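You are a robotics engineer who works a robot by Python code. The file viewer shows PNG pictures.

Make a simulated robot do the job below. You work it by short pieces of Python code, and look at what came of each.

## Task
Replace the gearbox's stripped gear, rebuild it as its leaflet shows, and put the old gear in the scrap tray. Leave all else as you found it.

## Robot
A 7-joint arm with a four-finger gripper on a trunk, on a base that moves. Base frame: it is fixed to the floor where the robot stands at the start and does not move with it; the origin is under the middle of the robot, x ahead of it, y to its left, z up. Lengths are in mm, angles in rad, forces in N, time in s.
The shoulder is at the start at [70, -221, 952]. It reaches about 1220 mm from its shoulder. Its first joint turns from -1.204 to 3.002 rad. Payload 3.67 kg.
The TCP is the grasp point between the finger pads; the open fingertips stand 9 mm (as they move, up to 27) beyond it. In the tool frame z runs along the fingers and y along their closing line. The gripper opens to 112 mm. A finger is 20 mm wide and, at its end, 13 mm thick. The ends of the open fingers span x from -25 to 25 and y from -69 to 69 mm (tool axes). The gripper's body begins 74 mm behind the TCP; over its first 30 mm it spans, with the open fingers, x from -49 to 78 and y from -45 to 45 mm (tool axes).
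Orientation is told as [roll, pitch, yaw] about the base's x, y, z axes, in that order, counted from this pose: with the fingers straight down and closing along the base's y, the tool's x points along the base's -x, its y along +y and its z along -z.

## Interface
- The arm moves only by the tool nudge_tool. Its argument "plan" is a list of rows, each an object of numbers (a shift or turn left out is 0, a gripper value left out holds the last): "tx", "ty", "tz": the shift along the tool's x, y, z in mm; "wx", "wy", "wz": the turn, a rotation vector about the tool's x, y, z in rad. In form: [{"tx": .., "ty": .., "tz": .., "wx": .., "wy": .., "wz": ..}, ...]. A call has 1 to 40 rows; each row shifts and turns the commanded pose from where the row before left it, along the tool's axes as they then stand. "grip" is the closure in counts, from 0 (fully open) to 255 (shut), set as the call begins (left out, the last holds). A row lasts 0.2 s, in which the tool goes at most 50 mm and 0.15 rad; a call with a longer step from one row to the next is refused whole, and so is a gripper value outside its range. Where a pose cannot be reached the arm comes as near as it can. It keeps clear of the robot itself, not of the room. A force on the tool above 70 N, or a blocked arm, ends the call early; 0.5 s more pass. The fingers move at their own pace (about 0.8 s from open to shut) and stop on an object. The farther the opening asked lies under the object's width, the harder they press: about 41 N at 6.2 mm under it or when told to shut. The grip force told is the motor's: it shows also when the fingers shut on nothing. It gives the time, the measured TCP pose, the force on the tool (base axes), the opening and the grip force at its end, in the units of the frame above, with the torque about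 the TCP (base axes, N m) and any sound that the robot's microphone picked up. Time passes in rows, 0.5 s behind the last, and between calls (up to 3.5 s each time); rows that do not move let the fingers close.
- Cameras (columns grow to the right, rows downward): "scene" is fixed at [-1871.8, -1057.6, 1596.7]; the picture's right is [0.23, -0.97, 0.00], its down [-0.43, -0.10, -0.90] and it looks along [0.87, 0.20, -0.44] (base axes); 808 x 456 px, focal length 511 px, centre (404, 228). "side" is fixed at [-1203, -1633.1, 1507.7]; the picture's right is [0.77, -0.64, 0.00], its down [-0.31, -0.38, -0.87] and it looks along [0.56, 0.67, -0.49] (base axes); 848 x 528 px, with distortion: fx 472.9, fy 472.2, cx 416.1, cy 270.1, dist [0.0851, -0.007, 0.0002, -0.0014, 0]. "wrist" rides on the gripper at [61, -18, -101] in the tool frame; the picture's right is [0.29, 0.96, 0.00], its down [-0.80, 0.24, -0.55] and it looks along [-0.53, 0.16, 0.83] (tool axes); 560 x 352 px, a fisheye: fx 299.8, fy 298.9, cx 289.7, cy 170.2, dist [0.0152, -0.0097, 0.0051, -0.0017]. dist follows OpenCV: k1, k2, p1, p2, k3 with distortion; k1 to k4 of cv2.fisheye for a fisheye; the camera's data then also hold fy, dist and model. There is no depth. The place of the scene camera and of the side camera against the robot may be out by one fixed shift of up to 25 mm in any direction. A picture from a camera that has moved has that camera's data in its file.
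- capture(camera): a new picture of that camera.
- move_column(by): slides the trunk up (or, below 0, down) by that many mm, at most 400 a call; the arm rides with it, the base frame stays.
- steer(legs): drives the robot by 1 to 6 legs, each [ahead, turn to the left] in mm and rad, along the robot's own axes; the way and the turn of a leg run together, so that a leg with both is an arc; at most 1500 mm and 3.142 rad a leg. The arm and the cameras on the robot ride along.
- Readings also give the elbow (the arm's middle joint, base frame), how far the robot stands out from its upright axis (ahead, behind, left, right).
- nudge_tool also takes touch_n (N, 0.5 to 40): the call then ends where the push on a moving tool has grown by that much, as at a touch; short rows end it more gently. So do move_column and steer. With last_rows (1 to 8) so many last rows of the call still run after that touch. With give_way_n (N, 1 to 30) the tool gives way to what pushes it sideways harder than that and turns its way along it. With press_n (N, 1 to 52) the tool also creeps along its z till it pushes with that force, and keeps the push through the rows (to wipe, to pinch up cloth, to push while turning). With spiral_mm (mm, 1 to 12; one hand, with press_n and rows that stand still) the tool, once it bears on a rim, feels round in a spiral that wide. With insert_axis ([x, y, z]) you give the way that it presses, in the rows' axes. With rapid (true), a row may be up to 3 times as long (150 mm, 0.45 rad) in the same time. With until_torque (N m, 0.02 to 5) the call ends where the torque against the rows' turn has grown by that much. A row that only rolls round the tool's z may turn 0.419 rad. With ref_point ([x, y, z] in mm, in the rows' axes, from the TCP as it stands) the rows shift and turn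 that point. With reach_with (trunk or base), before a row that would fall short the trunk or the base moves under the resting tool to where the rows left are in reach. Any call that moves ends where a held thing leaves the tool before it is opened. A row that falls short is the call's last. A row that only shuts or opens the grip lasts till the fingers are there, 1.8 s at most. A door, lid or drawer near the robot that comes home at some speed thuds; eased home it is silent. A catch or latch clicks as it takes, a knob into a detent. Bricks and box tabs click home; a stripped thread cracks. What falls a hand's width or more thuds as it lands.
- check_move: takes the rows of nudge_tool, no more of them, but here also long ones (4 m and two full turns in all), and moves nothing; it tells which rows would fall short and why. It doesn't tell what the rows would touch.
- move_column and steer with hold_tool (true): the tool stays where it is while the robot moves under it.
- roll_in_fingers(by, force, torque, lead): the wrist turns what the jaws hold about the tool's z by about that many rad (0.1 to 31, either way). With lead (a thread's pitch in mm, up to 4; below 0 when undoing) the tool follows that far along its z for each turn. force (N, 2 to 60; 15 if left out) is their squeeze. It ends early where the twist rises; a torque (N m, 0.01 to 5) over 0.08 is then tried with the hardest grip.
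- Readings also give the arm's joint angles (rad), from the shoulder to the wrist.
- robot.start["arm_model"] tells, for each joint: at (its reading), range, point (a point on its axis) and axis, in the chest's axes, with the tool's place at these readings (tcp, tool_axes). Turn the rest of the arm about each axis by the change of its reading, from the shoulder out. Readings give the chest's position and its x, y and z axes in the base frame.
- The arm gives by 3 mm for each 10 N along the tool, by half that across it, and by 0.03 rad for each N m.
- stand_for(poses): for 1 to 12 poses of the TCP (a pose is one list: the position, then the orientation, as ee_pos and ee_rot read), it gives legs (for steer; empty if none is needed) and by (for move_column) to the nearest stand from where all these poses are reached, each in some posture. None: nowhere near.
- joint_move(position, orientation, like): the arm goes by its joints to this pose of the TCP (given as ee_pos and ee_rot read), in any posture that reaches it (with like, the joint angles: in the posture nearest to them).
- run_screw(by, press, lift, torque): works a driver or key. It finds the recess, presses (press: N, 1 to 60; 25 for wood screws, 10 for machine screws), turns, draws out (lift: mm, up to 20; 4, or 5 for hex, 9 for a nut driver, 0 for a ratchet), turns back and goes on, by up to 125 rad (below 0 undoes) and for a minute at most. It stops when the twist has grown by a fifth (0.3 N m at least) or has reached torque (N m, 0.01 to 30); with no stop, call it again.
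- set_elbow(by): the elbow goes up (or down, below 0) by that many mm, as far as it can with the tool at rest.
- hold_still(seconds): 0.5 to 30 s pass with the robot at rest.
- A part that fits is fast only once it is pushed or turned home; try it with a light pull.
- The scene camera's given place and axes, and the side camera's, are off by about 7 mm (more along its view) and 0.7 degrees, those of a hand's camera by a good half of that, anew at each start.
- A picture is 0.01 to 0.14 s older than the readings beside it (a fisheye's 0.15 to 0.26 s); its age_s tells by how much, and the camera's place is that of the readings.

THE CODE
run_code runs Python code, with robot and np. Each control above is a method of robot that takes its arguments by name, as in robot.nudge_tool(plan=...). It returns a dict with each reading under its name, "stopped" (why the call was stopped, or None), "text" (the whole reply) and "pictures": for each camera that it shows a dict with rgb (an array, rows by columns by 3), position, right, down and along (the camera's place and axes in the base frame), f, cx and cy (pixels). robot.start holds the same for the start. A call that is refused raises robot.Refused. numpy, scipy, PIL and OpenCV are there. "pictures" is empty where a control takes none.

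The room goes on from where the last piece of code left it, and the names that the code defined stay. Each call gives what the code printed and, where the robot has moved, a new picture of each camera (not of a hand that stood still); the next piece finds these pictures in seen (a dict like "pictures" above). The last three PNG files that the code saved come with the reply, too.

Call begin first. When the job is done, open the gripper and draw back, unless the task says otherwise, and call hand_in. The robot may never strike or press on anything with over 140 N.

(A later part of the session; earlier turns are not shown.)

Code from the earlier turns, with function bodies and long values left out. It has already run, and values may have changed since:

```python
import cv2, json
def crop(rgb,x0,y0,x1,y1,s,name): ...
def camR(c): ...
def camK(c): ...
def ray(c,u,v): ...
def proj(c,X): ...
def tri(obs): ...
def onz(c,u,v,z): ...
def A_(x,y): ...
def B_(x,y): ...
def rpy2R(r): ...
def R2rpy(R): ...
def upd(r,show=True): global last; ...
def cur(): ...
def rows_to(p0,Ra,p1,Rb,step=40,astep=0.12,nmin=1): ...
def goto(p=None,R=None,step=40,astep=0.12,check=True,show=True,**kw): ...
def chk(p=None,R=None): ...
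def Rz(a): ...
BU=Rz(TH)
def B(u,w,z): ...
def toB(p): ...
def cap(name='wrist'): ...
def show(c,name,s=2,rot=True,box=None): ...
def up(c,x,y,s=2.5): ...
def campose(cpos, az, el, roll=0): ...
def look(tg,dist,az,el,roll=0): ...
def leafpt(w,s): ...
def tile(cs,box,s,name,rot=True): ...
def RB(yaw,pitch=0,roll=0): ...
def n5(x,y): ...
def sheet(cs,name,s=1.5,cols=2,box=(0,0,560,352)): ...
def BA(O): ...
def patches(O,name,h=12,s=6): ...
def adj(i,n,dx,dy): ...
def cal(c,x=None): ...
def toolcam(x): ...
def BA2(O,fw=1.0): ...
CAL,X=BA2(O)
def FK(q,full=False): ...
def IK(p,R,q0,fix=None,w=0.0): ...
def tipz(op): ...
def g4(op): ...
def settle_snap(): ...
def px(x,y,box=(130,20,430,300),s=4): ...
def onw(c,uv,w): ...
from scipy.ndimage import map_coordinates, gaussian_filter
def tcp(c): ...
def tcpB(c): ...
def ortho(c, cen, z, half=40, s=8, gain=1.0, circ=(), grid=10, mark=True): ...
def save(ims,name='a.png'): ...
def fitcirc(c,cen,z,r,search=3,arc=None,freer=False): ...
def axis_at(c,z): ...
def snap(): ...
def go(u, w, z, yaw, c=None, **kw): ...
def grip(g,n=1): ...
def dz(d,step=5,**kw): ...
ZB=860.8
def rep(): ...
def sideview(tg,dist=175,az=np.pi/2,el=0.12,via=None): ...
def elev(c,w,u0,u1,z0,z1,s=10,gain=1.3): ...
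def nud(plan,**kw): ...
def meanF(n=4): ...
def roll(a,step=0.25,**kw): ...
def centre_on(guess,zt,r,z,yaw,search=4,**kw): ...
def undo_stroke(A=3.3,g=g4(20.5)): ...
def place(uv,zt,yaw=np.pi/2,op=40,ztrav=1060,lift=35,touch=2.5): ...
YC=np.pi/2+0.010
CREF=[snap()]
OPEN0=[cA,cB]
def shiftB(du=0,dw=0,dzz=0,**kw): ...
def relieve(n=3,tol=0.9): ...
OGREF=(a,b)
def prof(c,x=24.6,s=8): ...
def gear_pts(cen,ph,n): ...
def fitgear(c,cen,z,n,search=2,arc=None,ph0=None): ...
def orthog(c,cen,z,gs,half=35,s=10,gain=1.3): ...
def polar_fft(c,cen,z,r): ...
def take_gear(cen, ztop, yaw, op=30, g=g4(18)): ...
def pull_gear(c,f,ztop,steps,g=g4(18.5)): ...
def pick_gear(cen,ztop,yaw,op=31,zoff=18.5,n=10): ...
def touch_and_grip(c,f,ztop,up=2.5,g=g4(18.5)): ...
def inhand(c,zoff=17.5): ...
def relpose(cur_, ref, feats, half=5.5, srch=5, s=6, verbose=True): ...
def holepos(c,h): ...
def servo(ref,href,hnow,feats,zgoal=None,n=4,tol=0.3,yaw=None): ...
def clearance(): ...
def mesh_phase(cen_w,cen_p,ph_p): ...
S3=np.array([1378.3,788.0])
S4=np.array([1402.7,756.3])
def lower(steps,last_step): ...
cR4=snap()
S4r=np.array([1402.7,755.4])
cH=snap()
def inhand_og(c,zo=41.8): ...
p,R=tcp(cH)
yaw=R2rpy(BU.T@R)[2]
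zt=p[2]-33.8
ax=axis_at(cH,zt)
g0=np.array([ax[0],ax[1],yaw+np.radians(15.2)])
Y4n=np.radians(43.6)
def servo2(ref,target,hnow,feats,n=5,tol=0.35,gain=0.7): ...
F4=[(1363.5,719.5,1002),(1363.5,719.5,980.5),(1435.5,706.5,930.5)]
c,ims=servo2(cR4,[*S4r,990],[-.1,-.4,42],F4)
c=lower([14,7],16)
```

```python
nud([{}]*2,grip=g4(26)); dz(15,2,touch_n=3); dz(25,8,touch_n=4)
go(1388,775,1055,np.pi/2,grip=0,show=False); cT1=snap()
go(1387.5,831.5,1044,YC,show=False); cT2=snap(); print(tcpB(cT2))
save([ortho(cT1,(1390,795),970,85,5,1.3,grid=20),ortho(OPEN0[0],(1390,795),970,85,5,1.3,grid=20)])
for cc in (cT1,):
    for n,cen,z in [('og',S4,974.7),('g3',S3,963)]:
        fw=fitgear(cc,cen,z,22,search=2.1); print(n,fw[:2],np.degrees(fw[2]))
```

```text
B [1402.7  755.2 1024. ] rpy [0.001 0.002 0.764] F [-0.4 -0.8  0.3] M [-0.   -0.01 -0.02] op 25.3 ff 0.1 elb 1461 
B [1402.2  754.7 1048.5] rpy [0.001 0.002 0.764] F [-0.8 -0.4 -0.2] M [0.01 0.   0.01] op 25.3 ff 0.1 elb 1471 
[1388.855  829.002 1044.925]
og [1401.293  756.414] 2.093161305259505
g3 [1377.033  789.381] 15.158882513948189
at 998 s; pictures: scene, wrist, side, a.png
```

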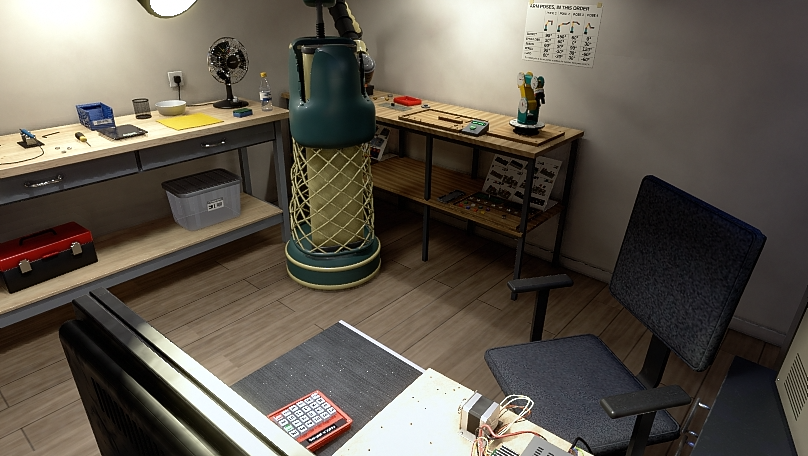

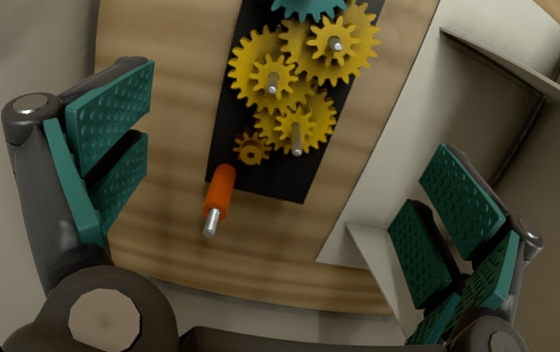

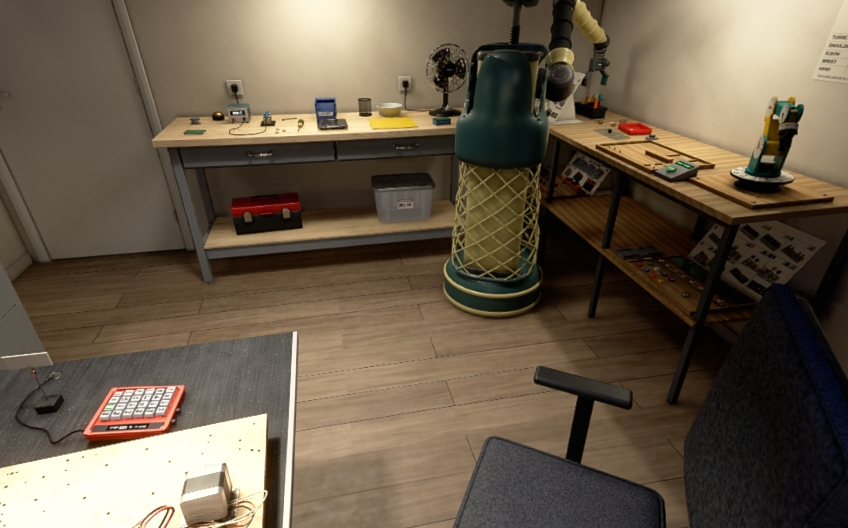

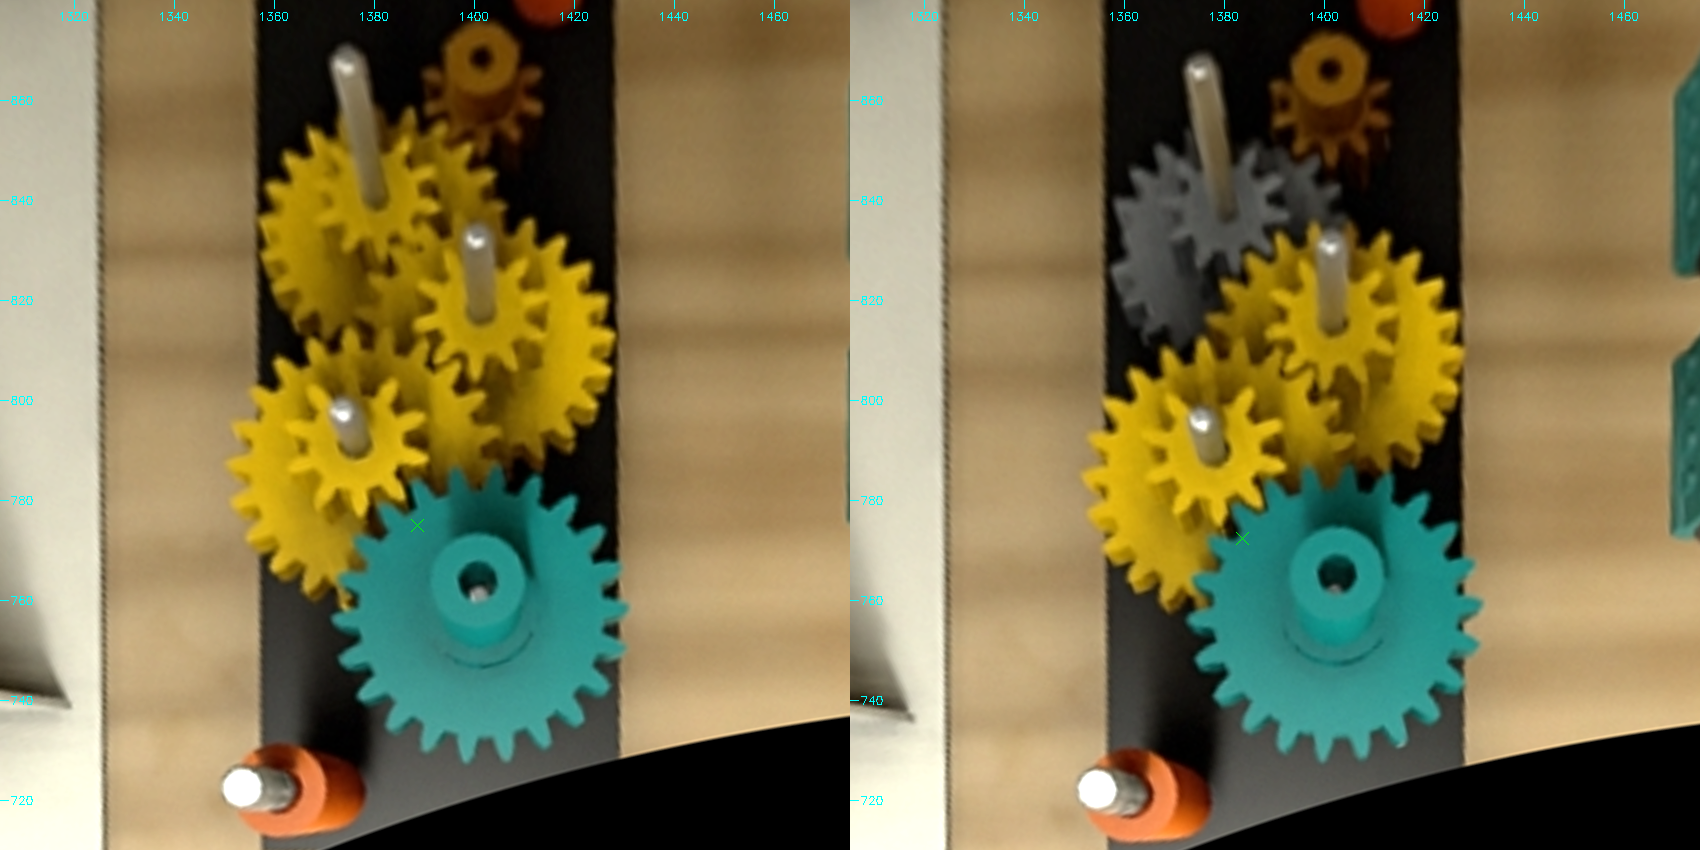

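```python
go(1388,760,1075,np.pi/2,show=False); go(1360,520,1050,np.pi/2,show=False)
go(1272,330,990,np.pi/2,step=25,show=False); cc1=snap()
go(1271,374,926,np.pi/2,step=15,show=False,grip=g4(40)); cc2=snap(); print(tcpB(cc2),cc2['q'])
save([ortho(cc1,(1272,360),ZB+5.5,120,4,1.1,grid=20),ortho(cc2,(1271,374),ZB+25,30,12,1.2)])
```

```text
[1270.932  374.922  923.299] [2.702, 0.229, -0.728, 2.388, 0.435, -0.307, -1.627]
at 1006 s; pictures: scene, wrist, side, a.png
```

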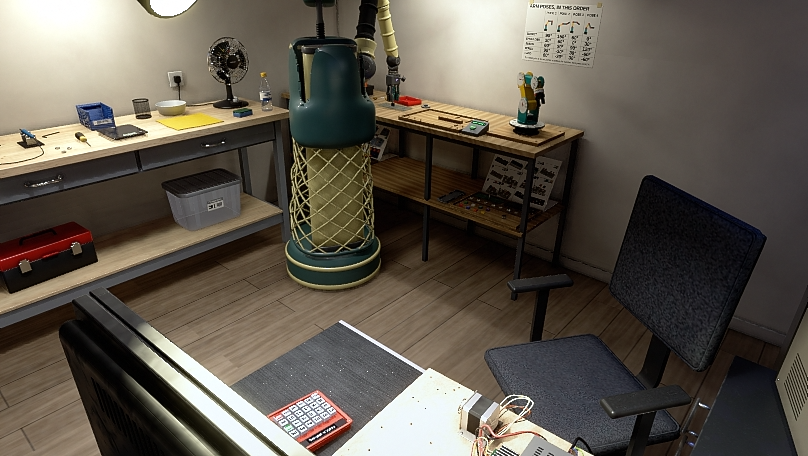

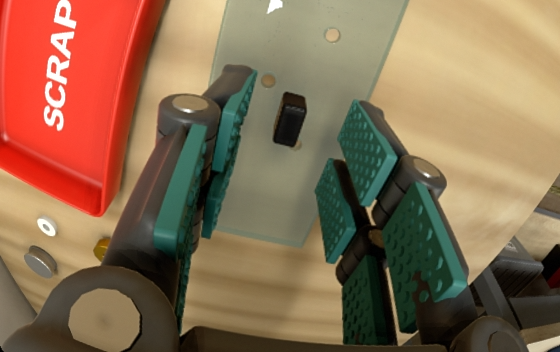

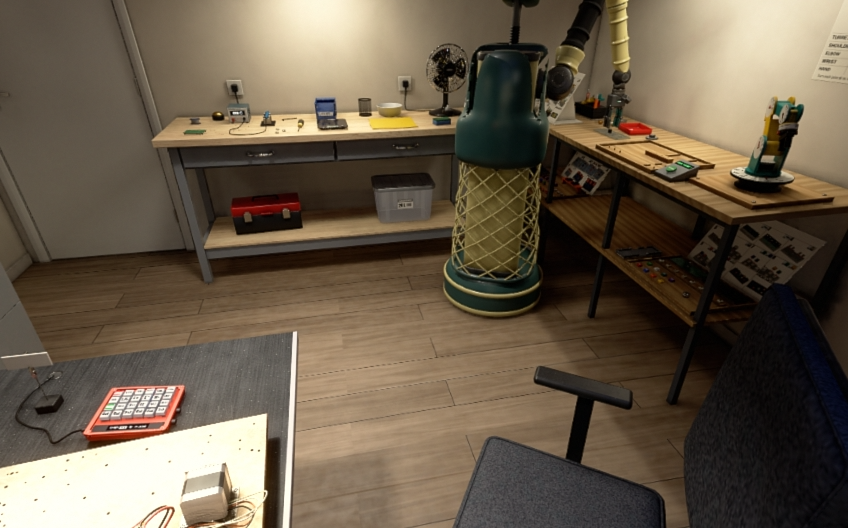

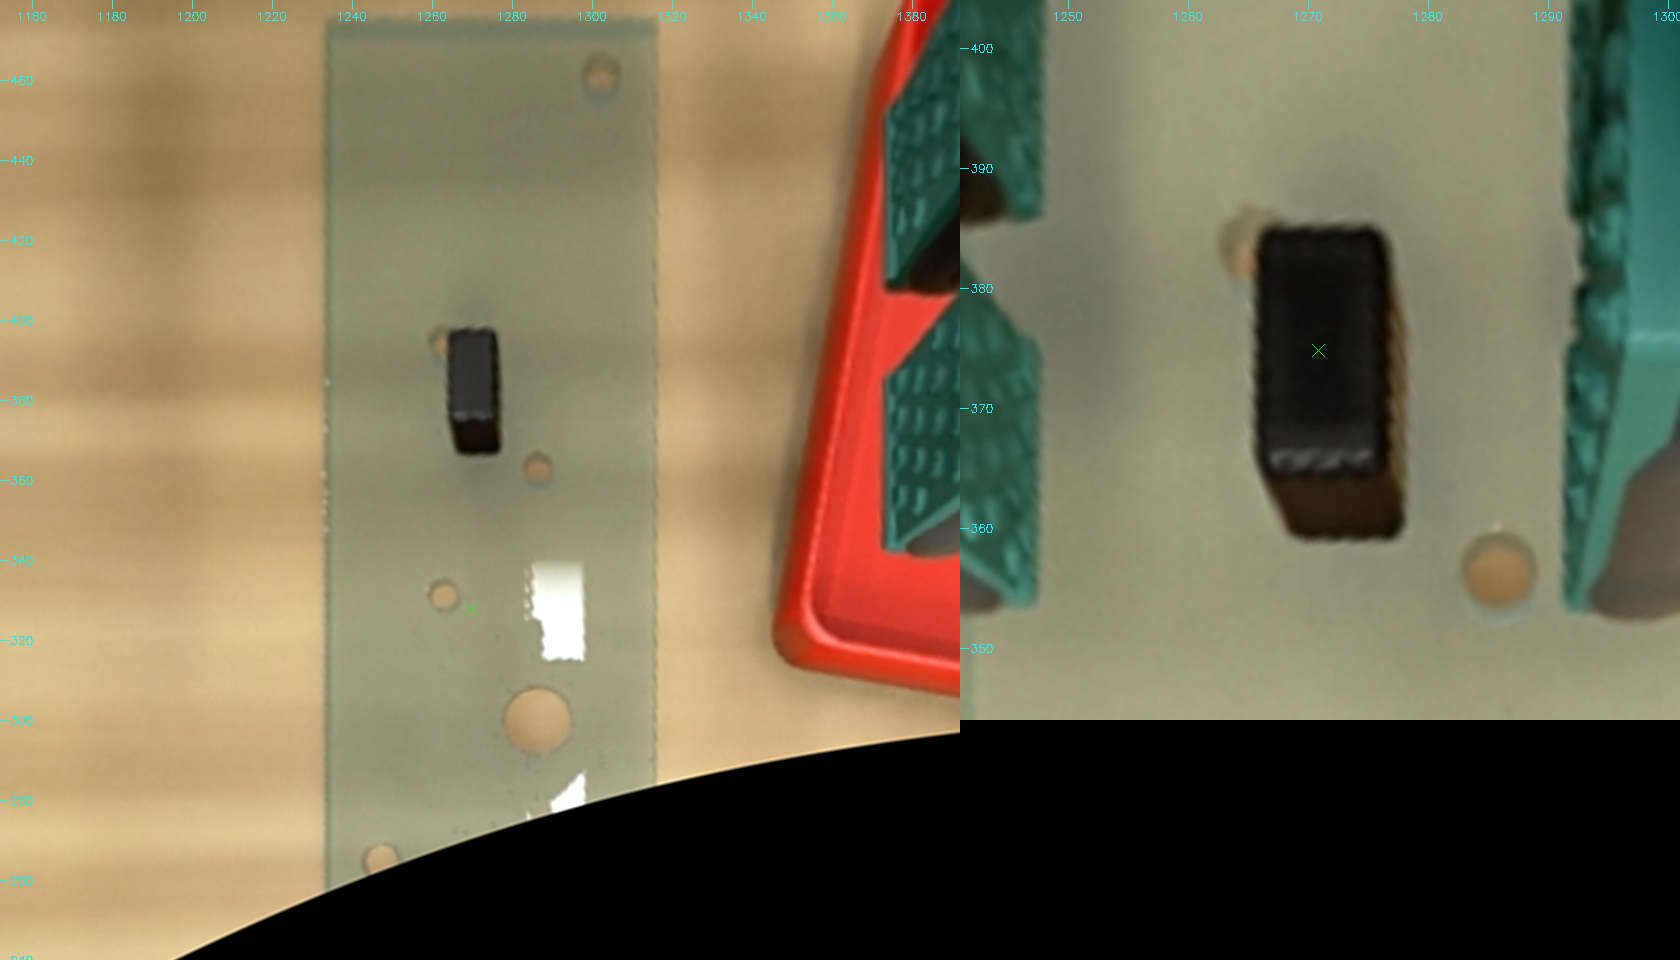

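```python
go(1271.2,374.7,898.5,np.pi/2-0.001,cc2,step=3,touch_n=3,grip=g4(26))
c=snap(); print(tcpB(c)); i0=ortho(c,(1271,374),ZB+24.5,20,10,1.2)
save(i0)
```

```text
B [1271.5  374.1  899.5] rpy [0.003 0.002 1.574] F [ 0.1 -0.6  0.2] M [ 0.04 -0.    0.  ] op 26.1 ff 0.0 elb 1577 
[1271.407  375.033  898.784]
at 1009 s; pictures: scene, wrist, side, a.png
```

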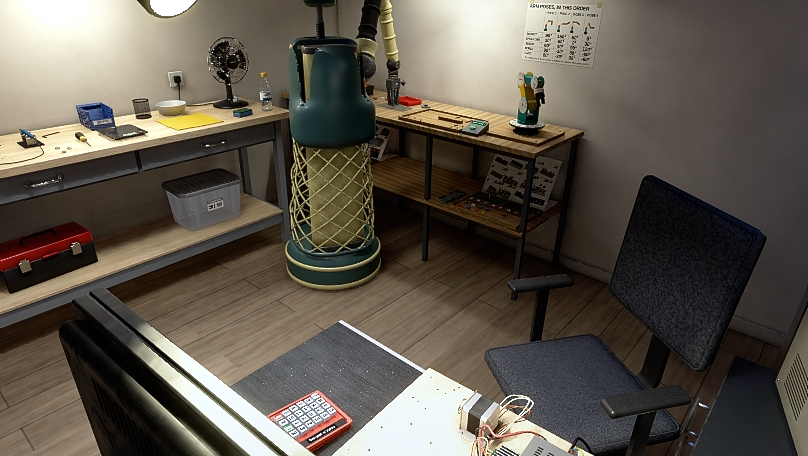

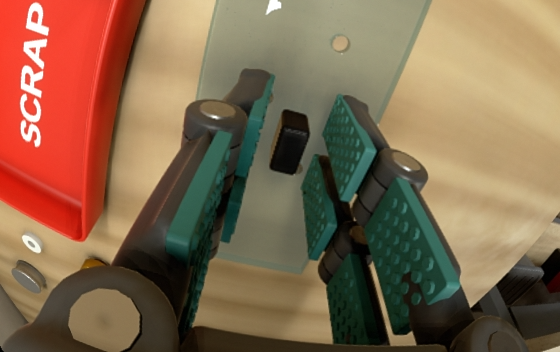

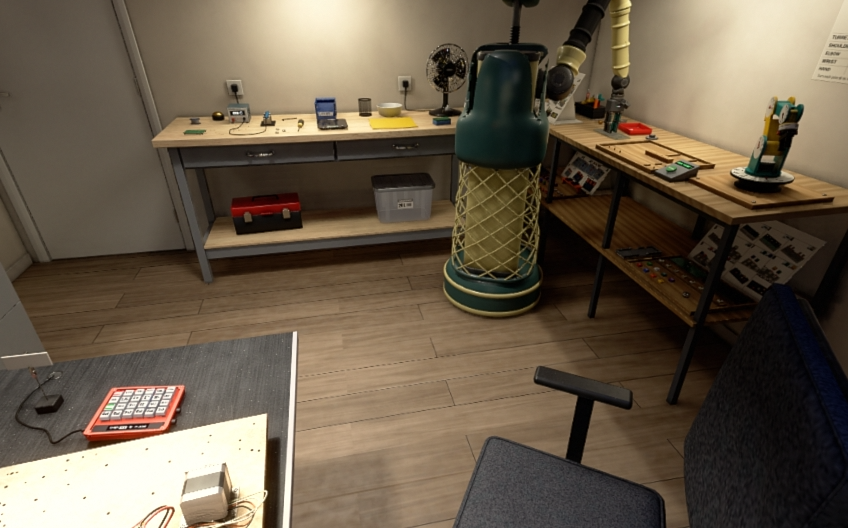

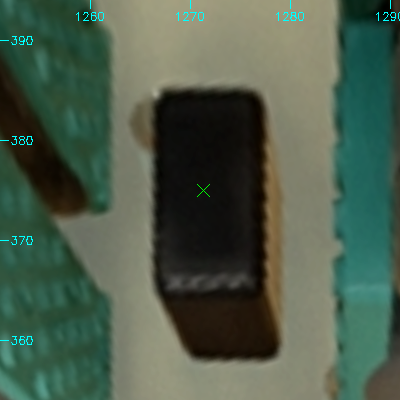

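```python
grip(255,3); cg0=snap(); dz(5,2); dz(40,8); cg1=snap()
go(1275,378,1040,np.pi/2,step=20,show=False); go(1388,520,1075,np.pi/2,step=20,show=False); print(clearance())
go(1387.5,831.3,1075,1.582,step=25,show=False); print(clearance())
go(1387.5,831.3,1055,1.582,step=8,show=False); go(1387.5,831.3,1047,1.582,step=4,touch_n=3); c=snap(); print(tcpB(c))
def toolortho(c,z,x0=-110,x1=70,y0=-70,y1=70,s=5,gain=1.5):
    tc=toolcam(CAL); Y,Xx=np.meshgrid(y1-(np.arange(int((y1-y0)*s))+.5)/s,x0+(np.arange(int((x1-x0)*s))+.5)/s)
    uv=proj(tc,np.c_[Xx.ravel(),Y.ravel(),np.full(Y.size,z)]).astype(np.float32).reshape(*Y.shape,2)
    return np.clip(cv2.remap(c['rgb'],uv[...,0],uv[...,1],cv2.INTER_CUBIC)*gain,0,255).astype(np.uint8)
save([toolortho(CREF[-1],32.5),toolortho(c,32.5)])
sheet([cg0,cg1],'b.png',1.5,2)
```

```text
B [1271.7  374.   899.6] rpy [0.004 0.002 1.574] F [0.8 0.7 0.1] M [ 0.03  0.04 -0.04] op 12.0 ff 40.7 elb 1578 ['mean force: [0.35, 0.28, 0.37]']
B [1272.3  374.1  904. ] rpy [0.005 0.002 1.572] F [-0.2 -0.  -1.2] M [0.04 0.   0.01] op 12.0 ff 41.0 elb 1581 
B [1272.1  374.4  944.8] rpy [0.005 0.002 1.572] F [-0.5 -0.5 -1.9] M [ 0.01  0.02 -0.01] op 12.0 ff 40.7 elb 1605 
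217
166
B [1387.9  831.5 1046.5] rpy [ 0.    -0.001  1.58 ] F [-0.6 -0.1 -1.1] M [ 0.02 -0.02  0.  ] op 12.0 ff 41.0 elb 1472 
[1388.666  831.332 1046.214]
at 1025 s; pictures: scene, wrist, side, a.png, b.png
```

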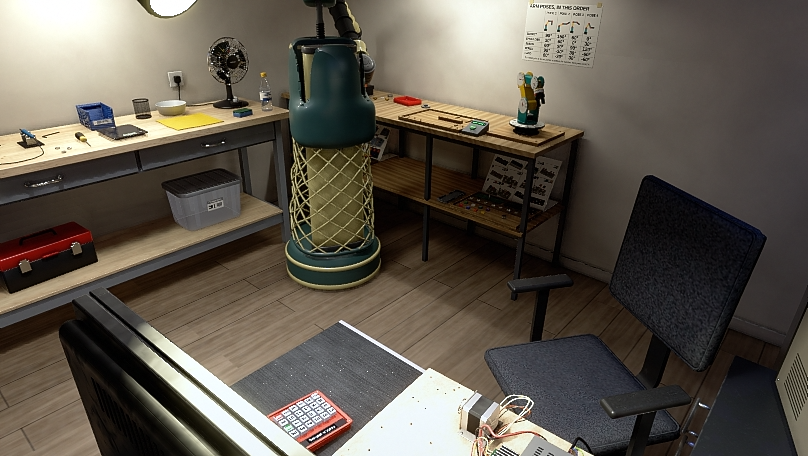

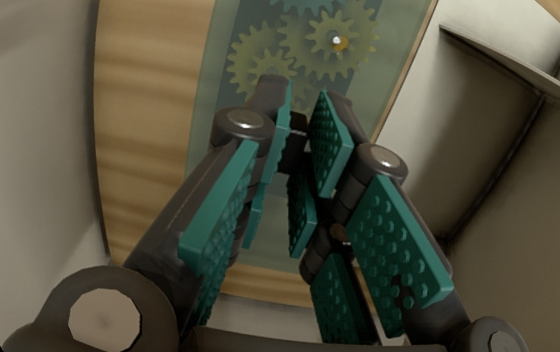

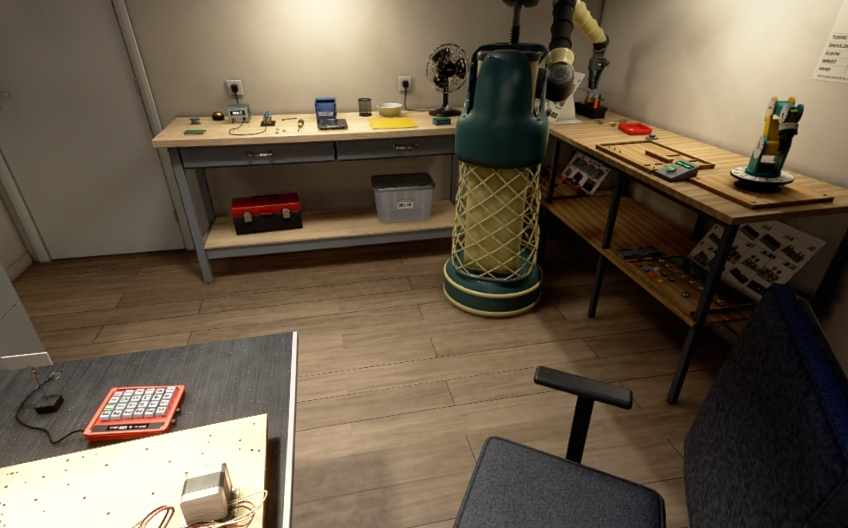

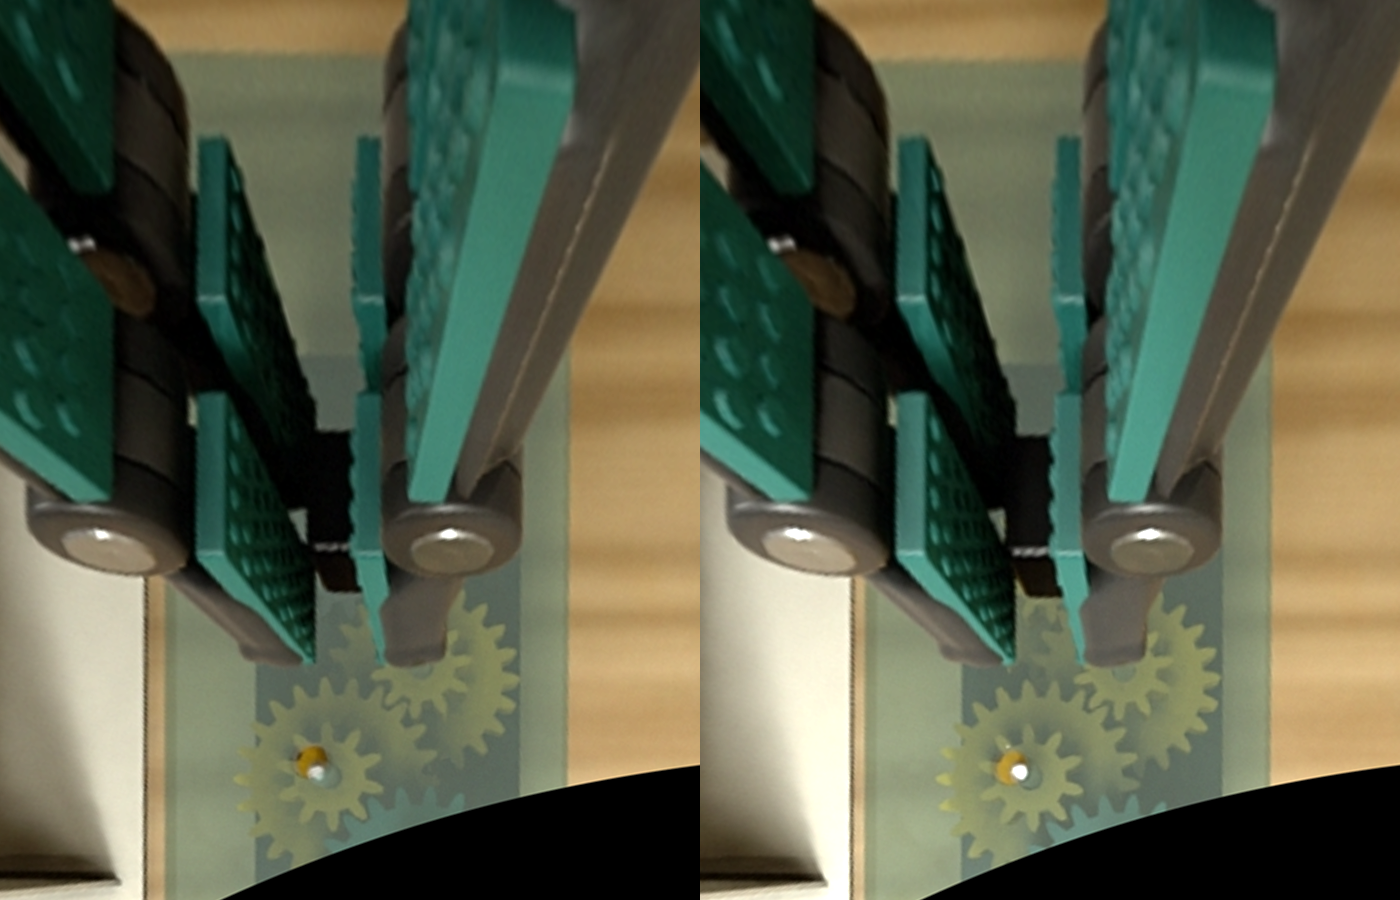

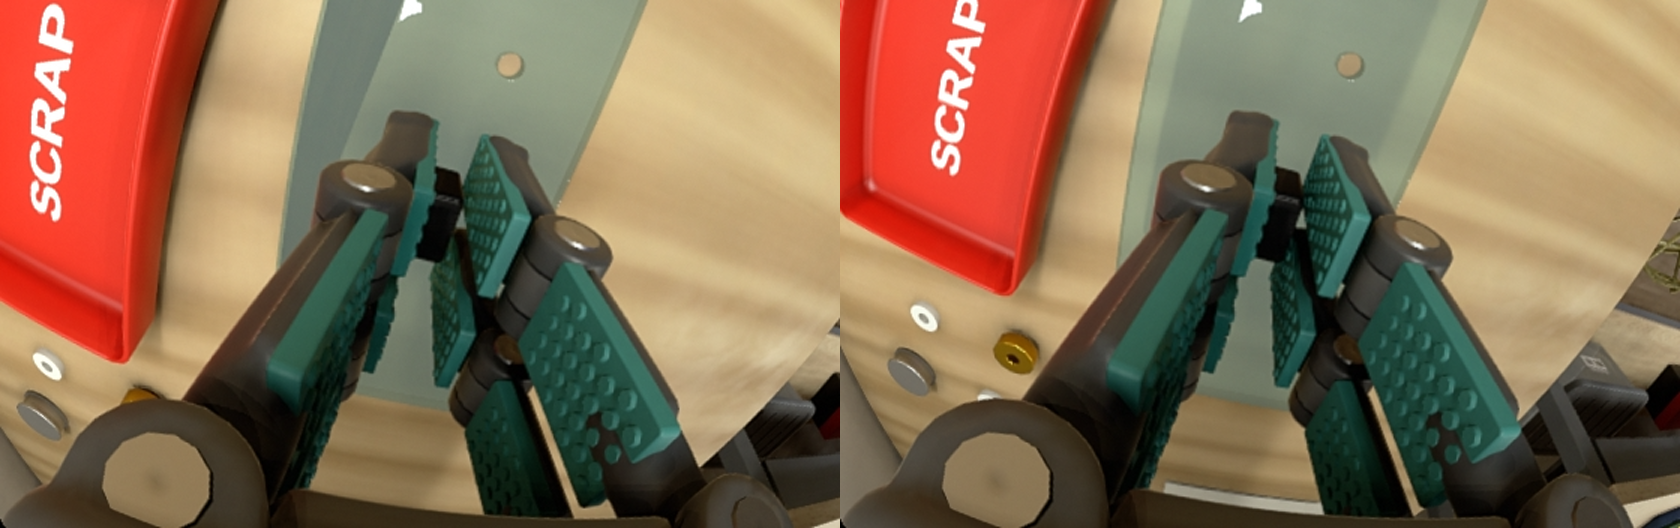

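```python
def edge_line(c,z,u0,w0,w1,srch=4):
    # fit u = a + b*(w - 830) to an edge running along w
    cc=cal(c); im=gaussian_filter(np.log(c['rgb'].astype(float)+8),(.6,.6,0)); P_=[]
    for w in np.arange(w0,w1,2.):
        us=u0+np.arange(-srch,srch,.1); uv=proj(cc,np.c_[us,np.full(us.size,w),np.full(us.size,z)]@BU.T)
        if uv[:,1].min()<2: continue
        v=np.array([map_coordinates(im[...,k],[uv[:,1],uv[:,0]],order=1) for k in range(3)]); g=np.linalg.norm(np.gradient(v,axis=1),axis=0); g=gaussian_filter(g,3)
        P_.append((w,us[np.argmax(g)]))
    P_=np.array(P_); k=np.ones(len(P_),bool)
    for _ in range(4):
        b,a=np.polyfit(P_[k,0]-830,P_[k,1],1); r=P_[:,1]-a-b*(P_[:,0]-830); k=np.abs(r)<max(.25,2*np.median(np.abs(r)))
    return round(a,2),round(b,4),int(k.sum()),len(P_)
def tipfit(c,g,z=989.8,h=4):
    im=ortho(c,g,z,h,10,grid=0,mark=False).astype(float); v=np.clip(im.min(2)-0.75*im.min(2).max(),0,None); yy,xx=np.mgrid[:v.shape[0],:v.shape[1]]
    return np.array([g[0]-h+((v*xx).sum()/v.sum()+.5)/10,g[1]+h-((v*yy).sum()/v.sum()+.5)/10])
ims=[]
for n,cc in [('ref0',CREF[0]),('ref3',CREF[3]),('ref4',CREF[4]),('ref5',CREF[5]),('now',c)]:
    zt=tcpB(cc)[2]-32.5; t=tipfit(cc,(1377.8,788)); 
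    print(n,tcpB(cc).round(1),'yaw',R2rpy(BU.T@tcp(cc)[1]).round(4),'tip',t.round(2),'cover R',edge_line(cc,zt,1432,765,835,3),'base R',edge_line(cc,930.5,1433,745,850,3),'base L',edge_line(cc,930.5,1348,730,810,3))
    ims.append(np.vstack([ortho(cc,(1378,788),zt,9,18,1.5,[(*t,3.6)],grid=5),ortho(cc,(1378,788),989.8,9,18,1.5,[(*t,2.8)],grid=5)]))
save(ims)
```

```text
ref0 [1387.   831.6 1020.9] yaw [-0.001  0.006  1.585] tip [1378.73  788.05] cover R (np.float64(1430.94), np.float64(-0.0053), 24, 24) base R (np.float64(1433.9), np.float64(-0.0061), 30, 31) base L (np.float64(1349.4), np.float64(0.0396), 25, 25)
ref3 [1387.1  831.9 1032.2] yaw [-0.002  0.002  1.581] tip [1378.39  788.3 ] cover R (np.float64(1430.96), np.float64(-0.0044), 24, 24) base R (np.float64(1434.01), np.float64(-0.0045), 28, 30) base L (np.float64(1344.67), np.float64(-0.0226), 18, 24)
ref4 [1388.1  830.5 1037.6] yaw [-0.003  0.003  1.582] tip [1379.21  787.33] cover R (np.float64(1432.0), np.float64(-0.0051), 24, 24) base R (np.float64(1435.03), np.float64(-0.0078), 23, 31) base L (np.float64(1345.79), np.float64(-0.0245), 16, 25)
ref5 [1387.6  831.4 1043.6] yaw [-0.003 -0.001  1.58 ] tip [1377.3   788.99] cover R (np.float64(1431.5), np.float64(-0.0027), 24, 24) base R (np.float64(1433.45), np.float64(-0.0046), 28, 30) base L (np.float64(1344.67), np.float64(-0.0137), 18, 24)
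now [1388.7  831.3 1046.2] yaw [ 0.001 -0.004  1.579] tip [1378.51  789.32] cover R (np.float64(1432.95), np.float64(-0.0024), 24, 24) base R (np.float64(1435.29), np.float64(-0.005), 20, 30) base L (np.float64(1342.56), np.float64(-0.0761), 15, 24)
at 1025 s; pictures: a.png
```

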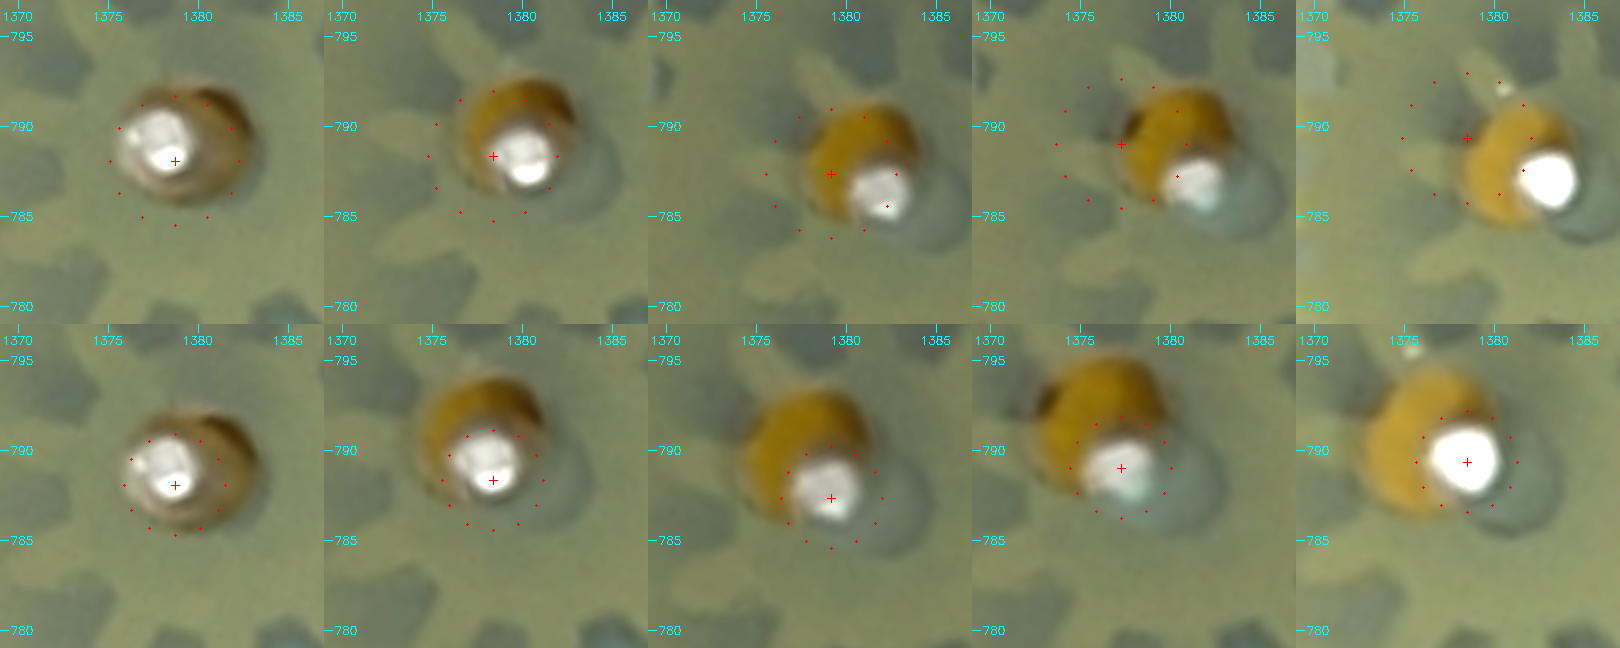

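```python
def covcheck(cs):
    ims=[]
    for cc in cs:
        zt=tcpB(cc)[2]-32.5; t=tipfit(cc,(1377.8,788)); a=edge_line(cc,zt,1432,765,835,3); b=edge_line(cc,930.5,1434,745,850,3)
        print(tcpB(cc).round(1),'rpy',R2rpy(BU.T@tcp(cc)[1]).round(4),'tip',t.round(2),'edge diff',round(a[0]-b[0],2),round(a[1]-b[1],4))
        ims.append(ortho(cc,t+[1.5,0.8],zt,8,26,1.5,[(*(t+[1.5,0.8]),3.5)],grid=5))
    save(ims)
shiftB(-1.2,2.0,-2.5,touch_n=3); rep(); c=snap(); covcheck([CREF[3],CREF[4],c])
```

```text
B [1387.1  834.3 1044. ] rpy [ 0.002 -0.001  1.58 ] F [-0.2 -0.2 -1. ] M [-0.01 -0.    0.01] op 12.0 ff 41.2 elb 1472 
[1387.1  831.9 1032.2] rpy [-0.002  0.002  1.581] tip [1378.39  788.3 ] edge diff -3.05 0.0001
[1388.1  830.5 1037.6] rpy [-0.003  0.003  1.582] tip [1379.21  787.33] edge diff -3.04 0.002
[1386.6  834.1 1044.6] rpy [ 0.001 -0.001  1.58 ] tip [1376.74  790.58] edge diff -3.37 0.0025
at 1027 s; pictures: scene, wrist, side, a.png
```

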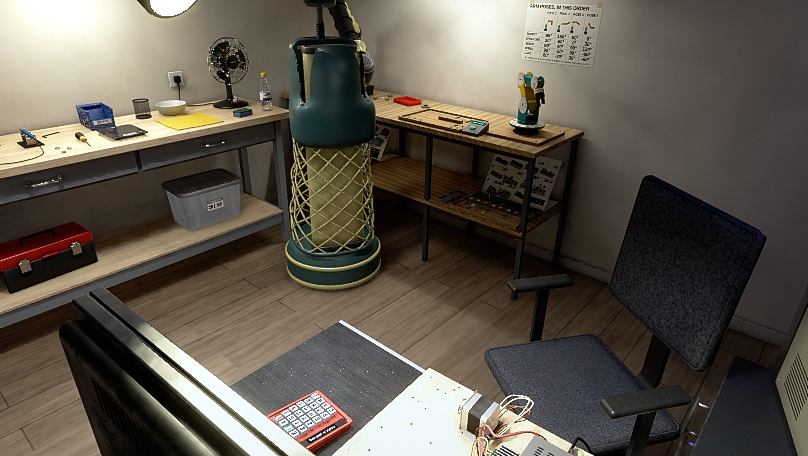

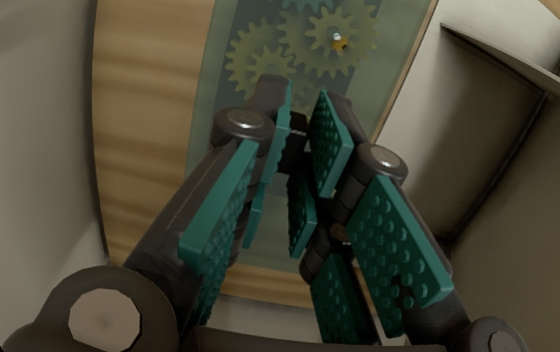

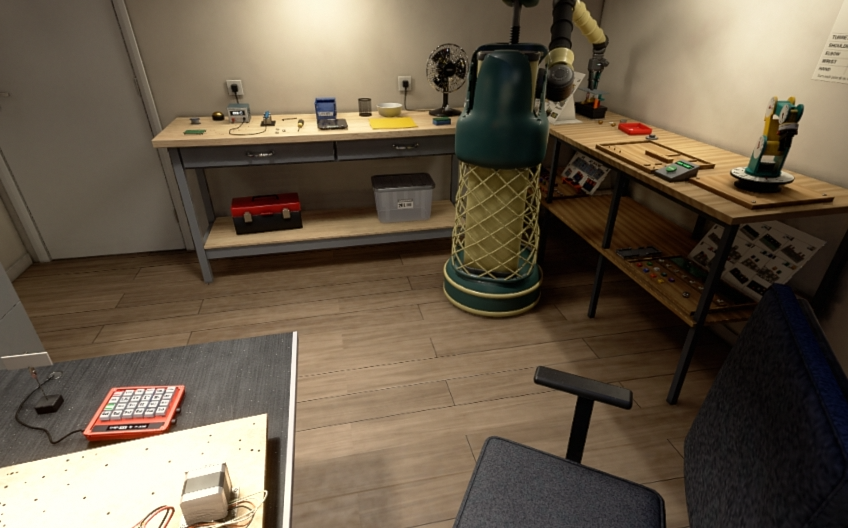

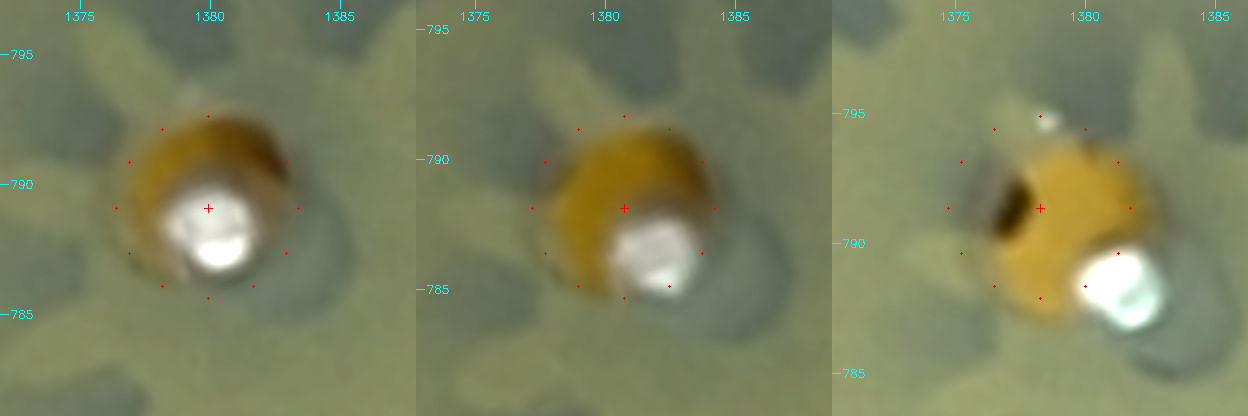

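```python
shiftB(0,0.5,-1.5,touch_n=3); dz(-8,0.8,touch_n=3); c=snap(); covcheck([CREF[3],CREF[4],c]); print(meanF())
```

```text
B [1386.8  834.9 1041.3] rpy [0.002 0.002 1.58 ] F [-0.3 -1.1 -0.5] M [ 0.01 -0.    0.03] op 12.0 ff 40.8 elb 1469 ['stopped in row 5: the force on the tool changed by as much as was asked']
[1387.1  831.9 1032.2] rpy [-0.002  0.002  1.581] tip [1378.39  788.3 ] edge diff -3.05 0.0001
[1388.1  830.5 1037.6] rpy [-0.003  0.003  1.582] tip [1379.21  787.33] edge diff -3.04 0.002
[1387.   833.7 1040.4] rpy [0.    0.003 1.581] tip [1377.05  789.12] edge diff -2.63 0.0009
[-0.03  -0.131 -1.02 ]
at 1031 s; pictures: scene, wrist, side, a.png
```

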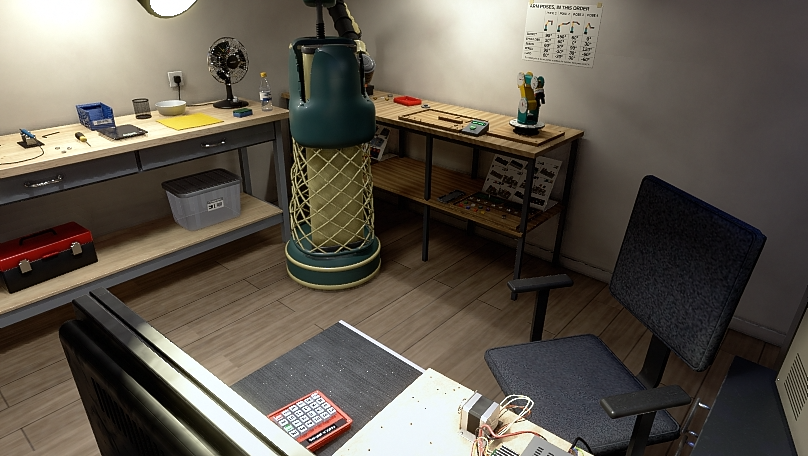

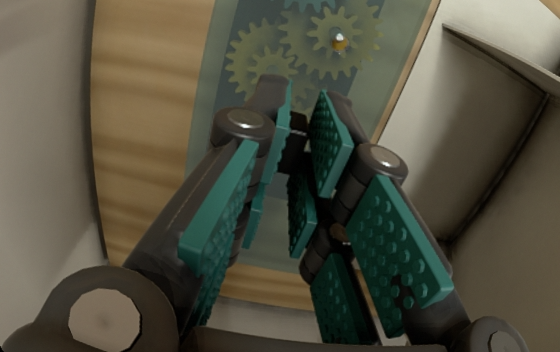

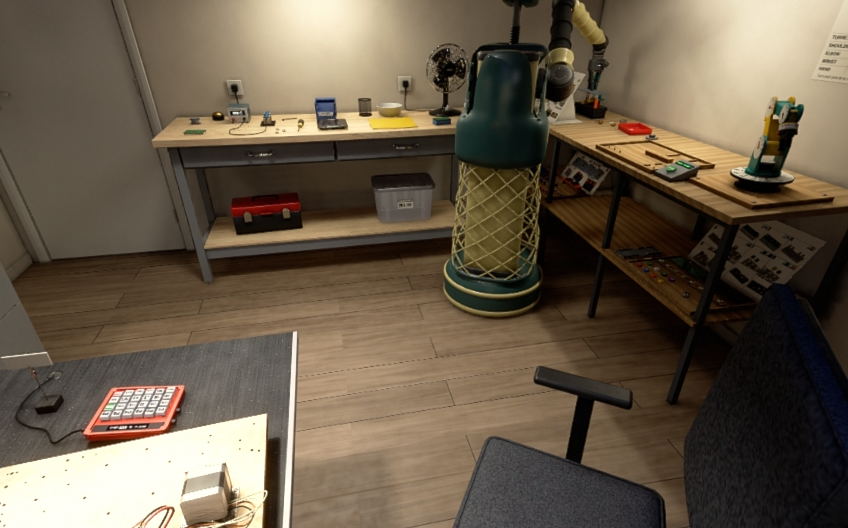

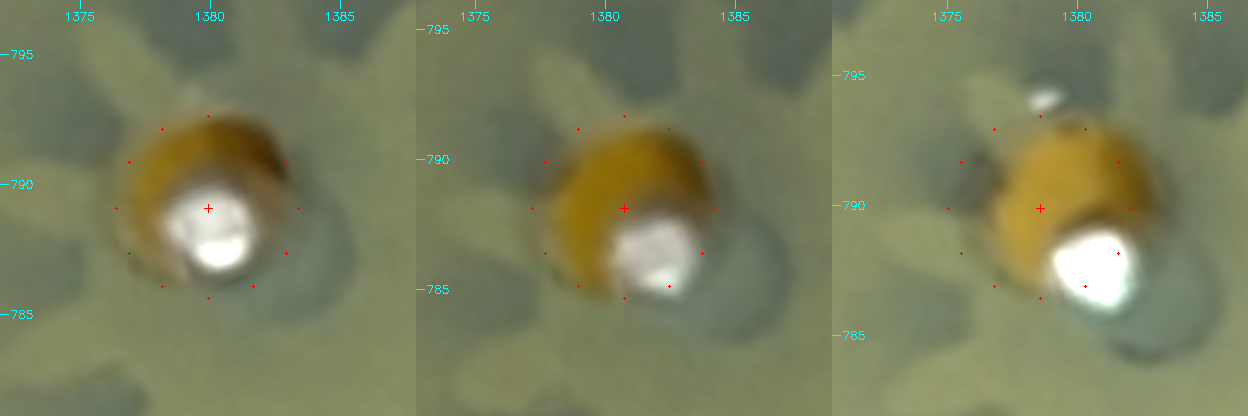

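```python
shiftB(-1.2,0,1.5); c0=snap(); dz(-8,0.8,touch_n=3); c=snap(); covcheck([CREF[4],c0,c]); print(meanF())
```

```text
B [1385.8  834.6 1039.2] rpy [0.    0.002 1.578] F [ 0.5 -1.2 -0.9] M [ 0.01 -0.03 -0.01] op 12.0 ff 40.7 elb 1469 ['stopped in row 6: the force on the tool changed by as much as was asked']
[1388.1  830.5 1037.6] rpy [-0.003  0.003  1.582] tip [1379.21  787.33] edge diff -3.04 0.002
[1385.6  833.4 1041.3] rpy [0.001 0.002 1.581] tip [1378.12  788.08] edge diff -4.69 0.0025
[1385.7  833.8 1039.7] rpy [0.    0.003 1.58 ] tip [1377.    789.73] edge diff -4.2 0.0009
[ 0.259 -1.699 -0.03 ]
at 1036 s; pictures: scene, wrist, side, a.png
```

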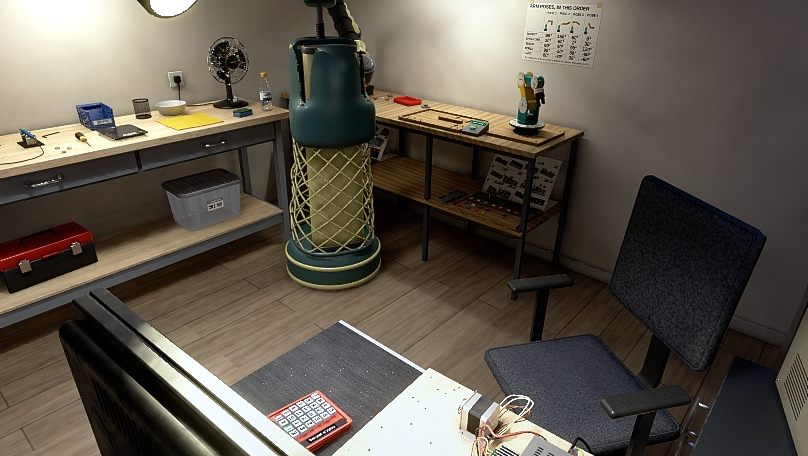

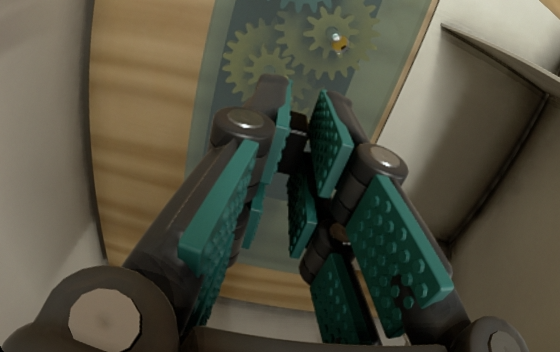

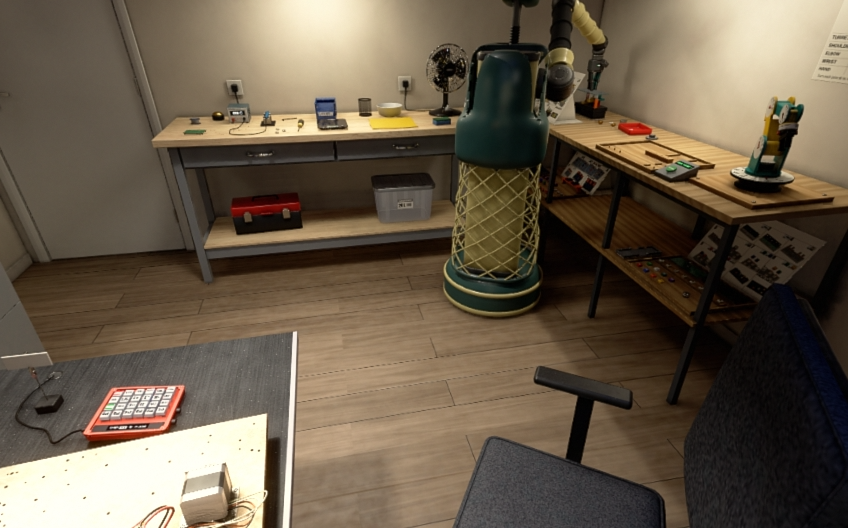

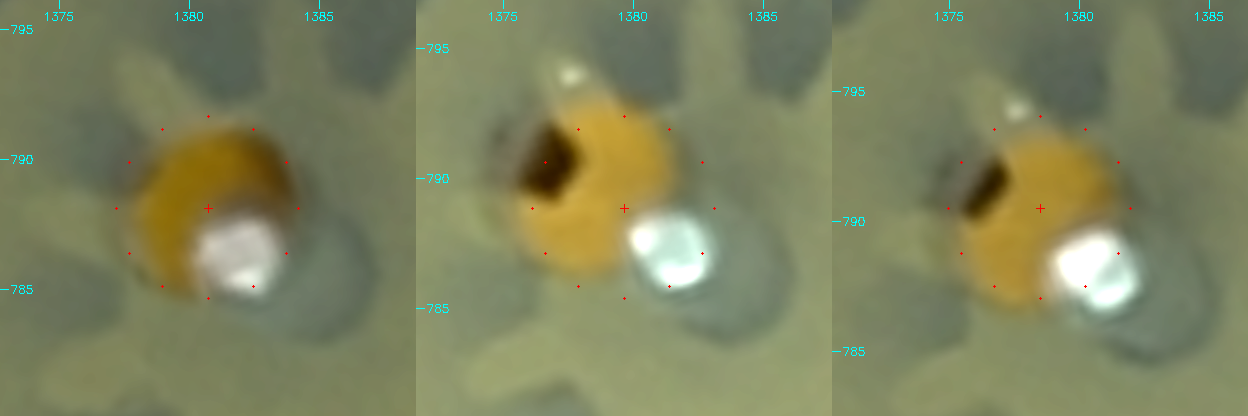

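```python
W0_=-1.1
def comply_down(zgoal,step=1.0,n=30,fmax=4.0,kyaw=0.03,w0=-1.1):
    for i in range(n):
        r=nud([{}]*3); F=toB(r['mean force']); M=toB(r['moment']); z=r['ee_pos'][2]
        print(i,'z',z,'F',F.round(1),'M',M.round(2))
        if z<zgoal or F[2]-w0>fmax: break
        s=np.clip(F[:2]/5,-.8,.8); s[np.abs(F[:2])<0.5]=0
        t=cur()[1].T@B(s[0],s[1],-step if F[2]-w0<2.5 else -0.3)
        wz=-kyaw*M[2] if abs(M[2])>0.07 else 0
        nud([dict(tx=float(t[0]),ty=float(t[1]),tz=float(t[2]),wz=float(wz))])
    return F
shiftB(0.2,-0.7,0)
comply_down(1032,n=10); c=snap(); covcheck([CREF[3],c])
```

```text
0 z 1039.3 F [ 0.7 -0.3 -0.1] M [-0.   -0.04  0.  ]
1 z 1038.9 F [ 3.1 -0.3 -2. ] M [ 0.01 -0.12  0.04]
2 z 1038.5 F [ 3.  -1.  -0.5] M [-0.06 -0.1   0.  ]
3 z 1036.1 F [-0.  -0.2 -1.2] M [ 0.02  0.02 -0.03]
4 z 1035.2 F [ 0.3  0.2 -1.5] M [ 0.01 -0.02  0.  ]
5 z 1035.7 F [ 0.2  0.2 -1.2] M [ 0.05  0.05 -0.02]
6 z 1032.6 F [-0.1 -0.  -1.5] M [ 0.   -0.02  0.01]
7 z 1033.0 F [-0.2 -0.  -1. ] M [-0.    0.01  0.  ]
8 z 1031.9 F [ 0.   0.2 -1.5] M [0.04 0.01 0.01]
[1387.1  831.9 1032.2] rpy [-0.002  0.002  1.581] tip [1378.39  788.3 ] edge diff -3.05 0.0001
[1386.2  832.  1031. ] rpy [-0.     0.003  1.581] tip [1377.37  788.63] edge diff -3.37 0.0015
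at 1050 s; pictures: scene, wrist, side, a.png
```

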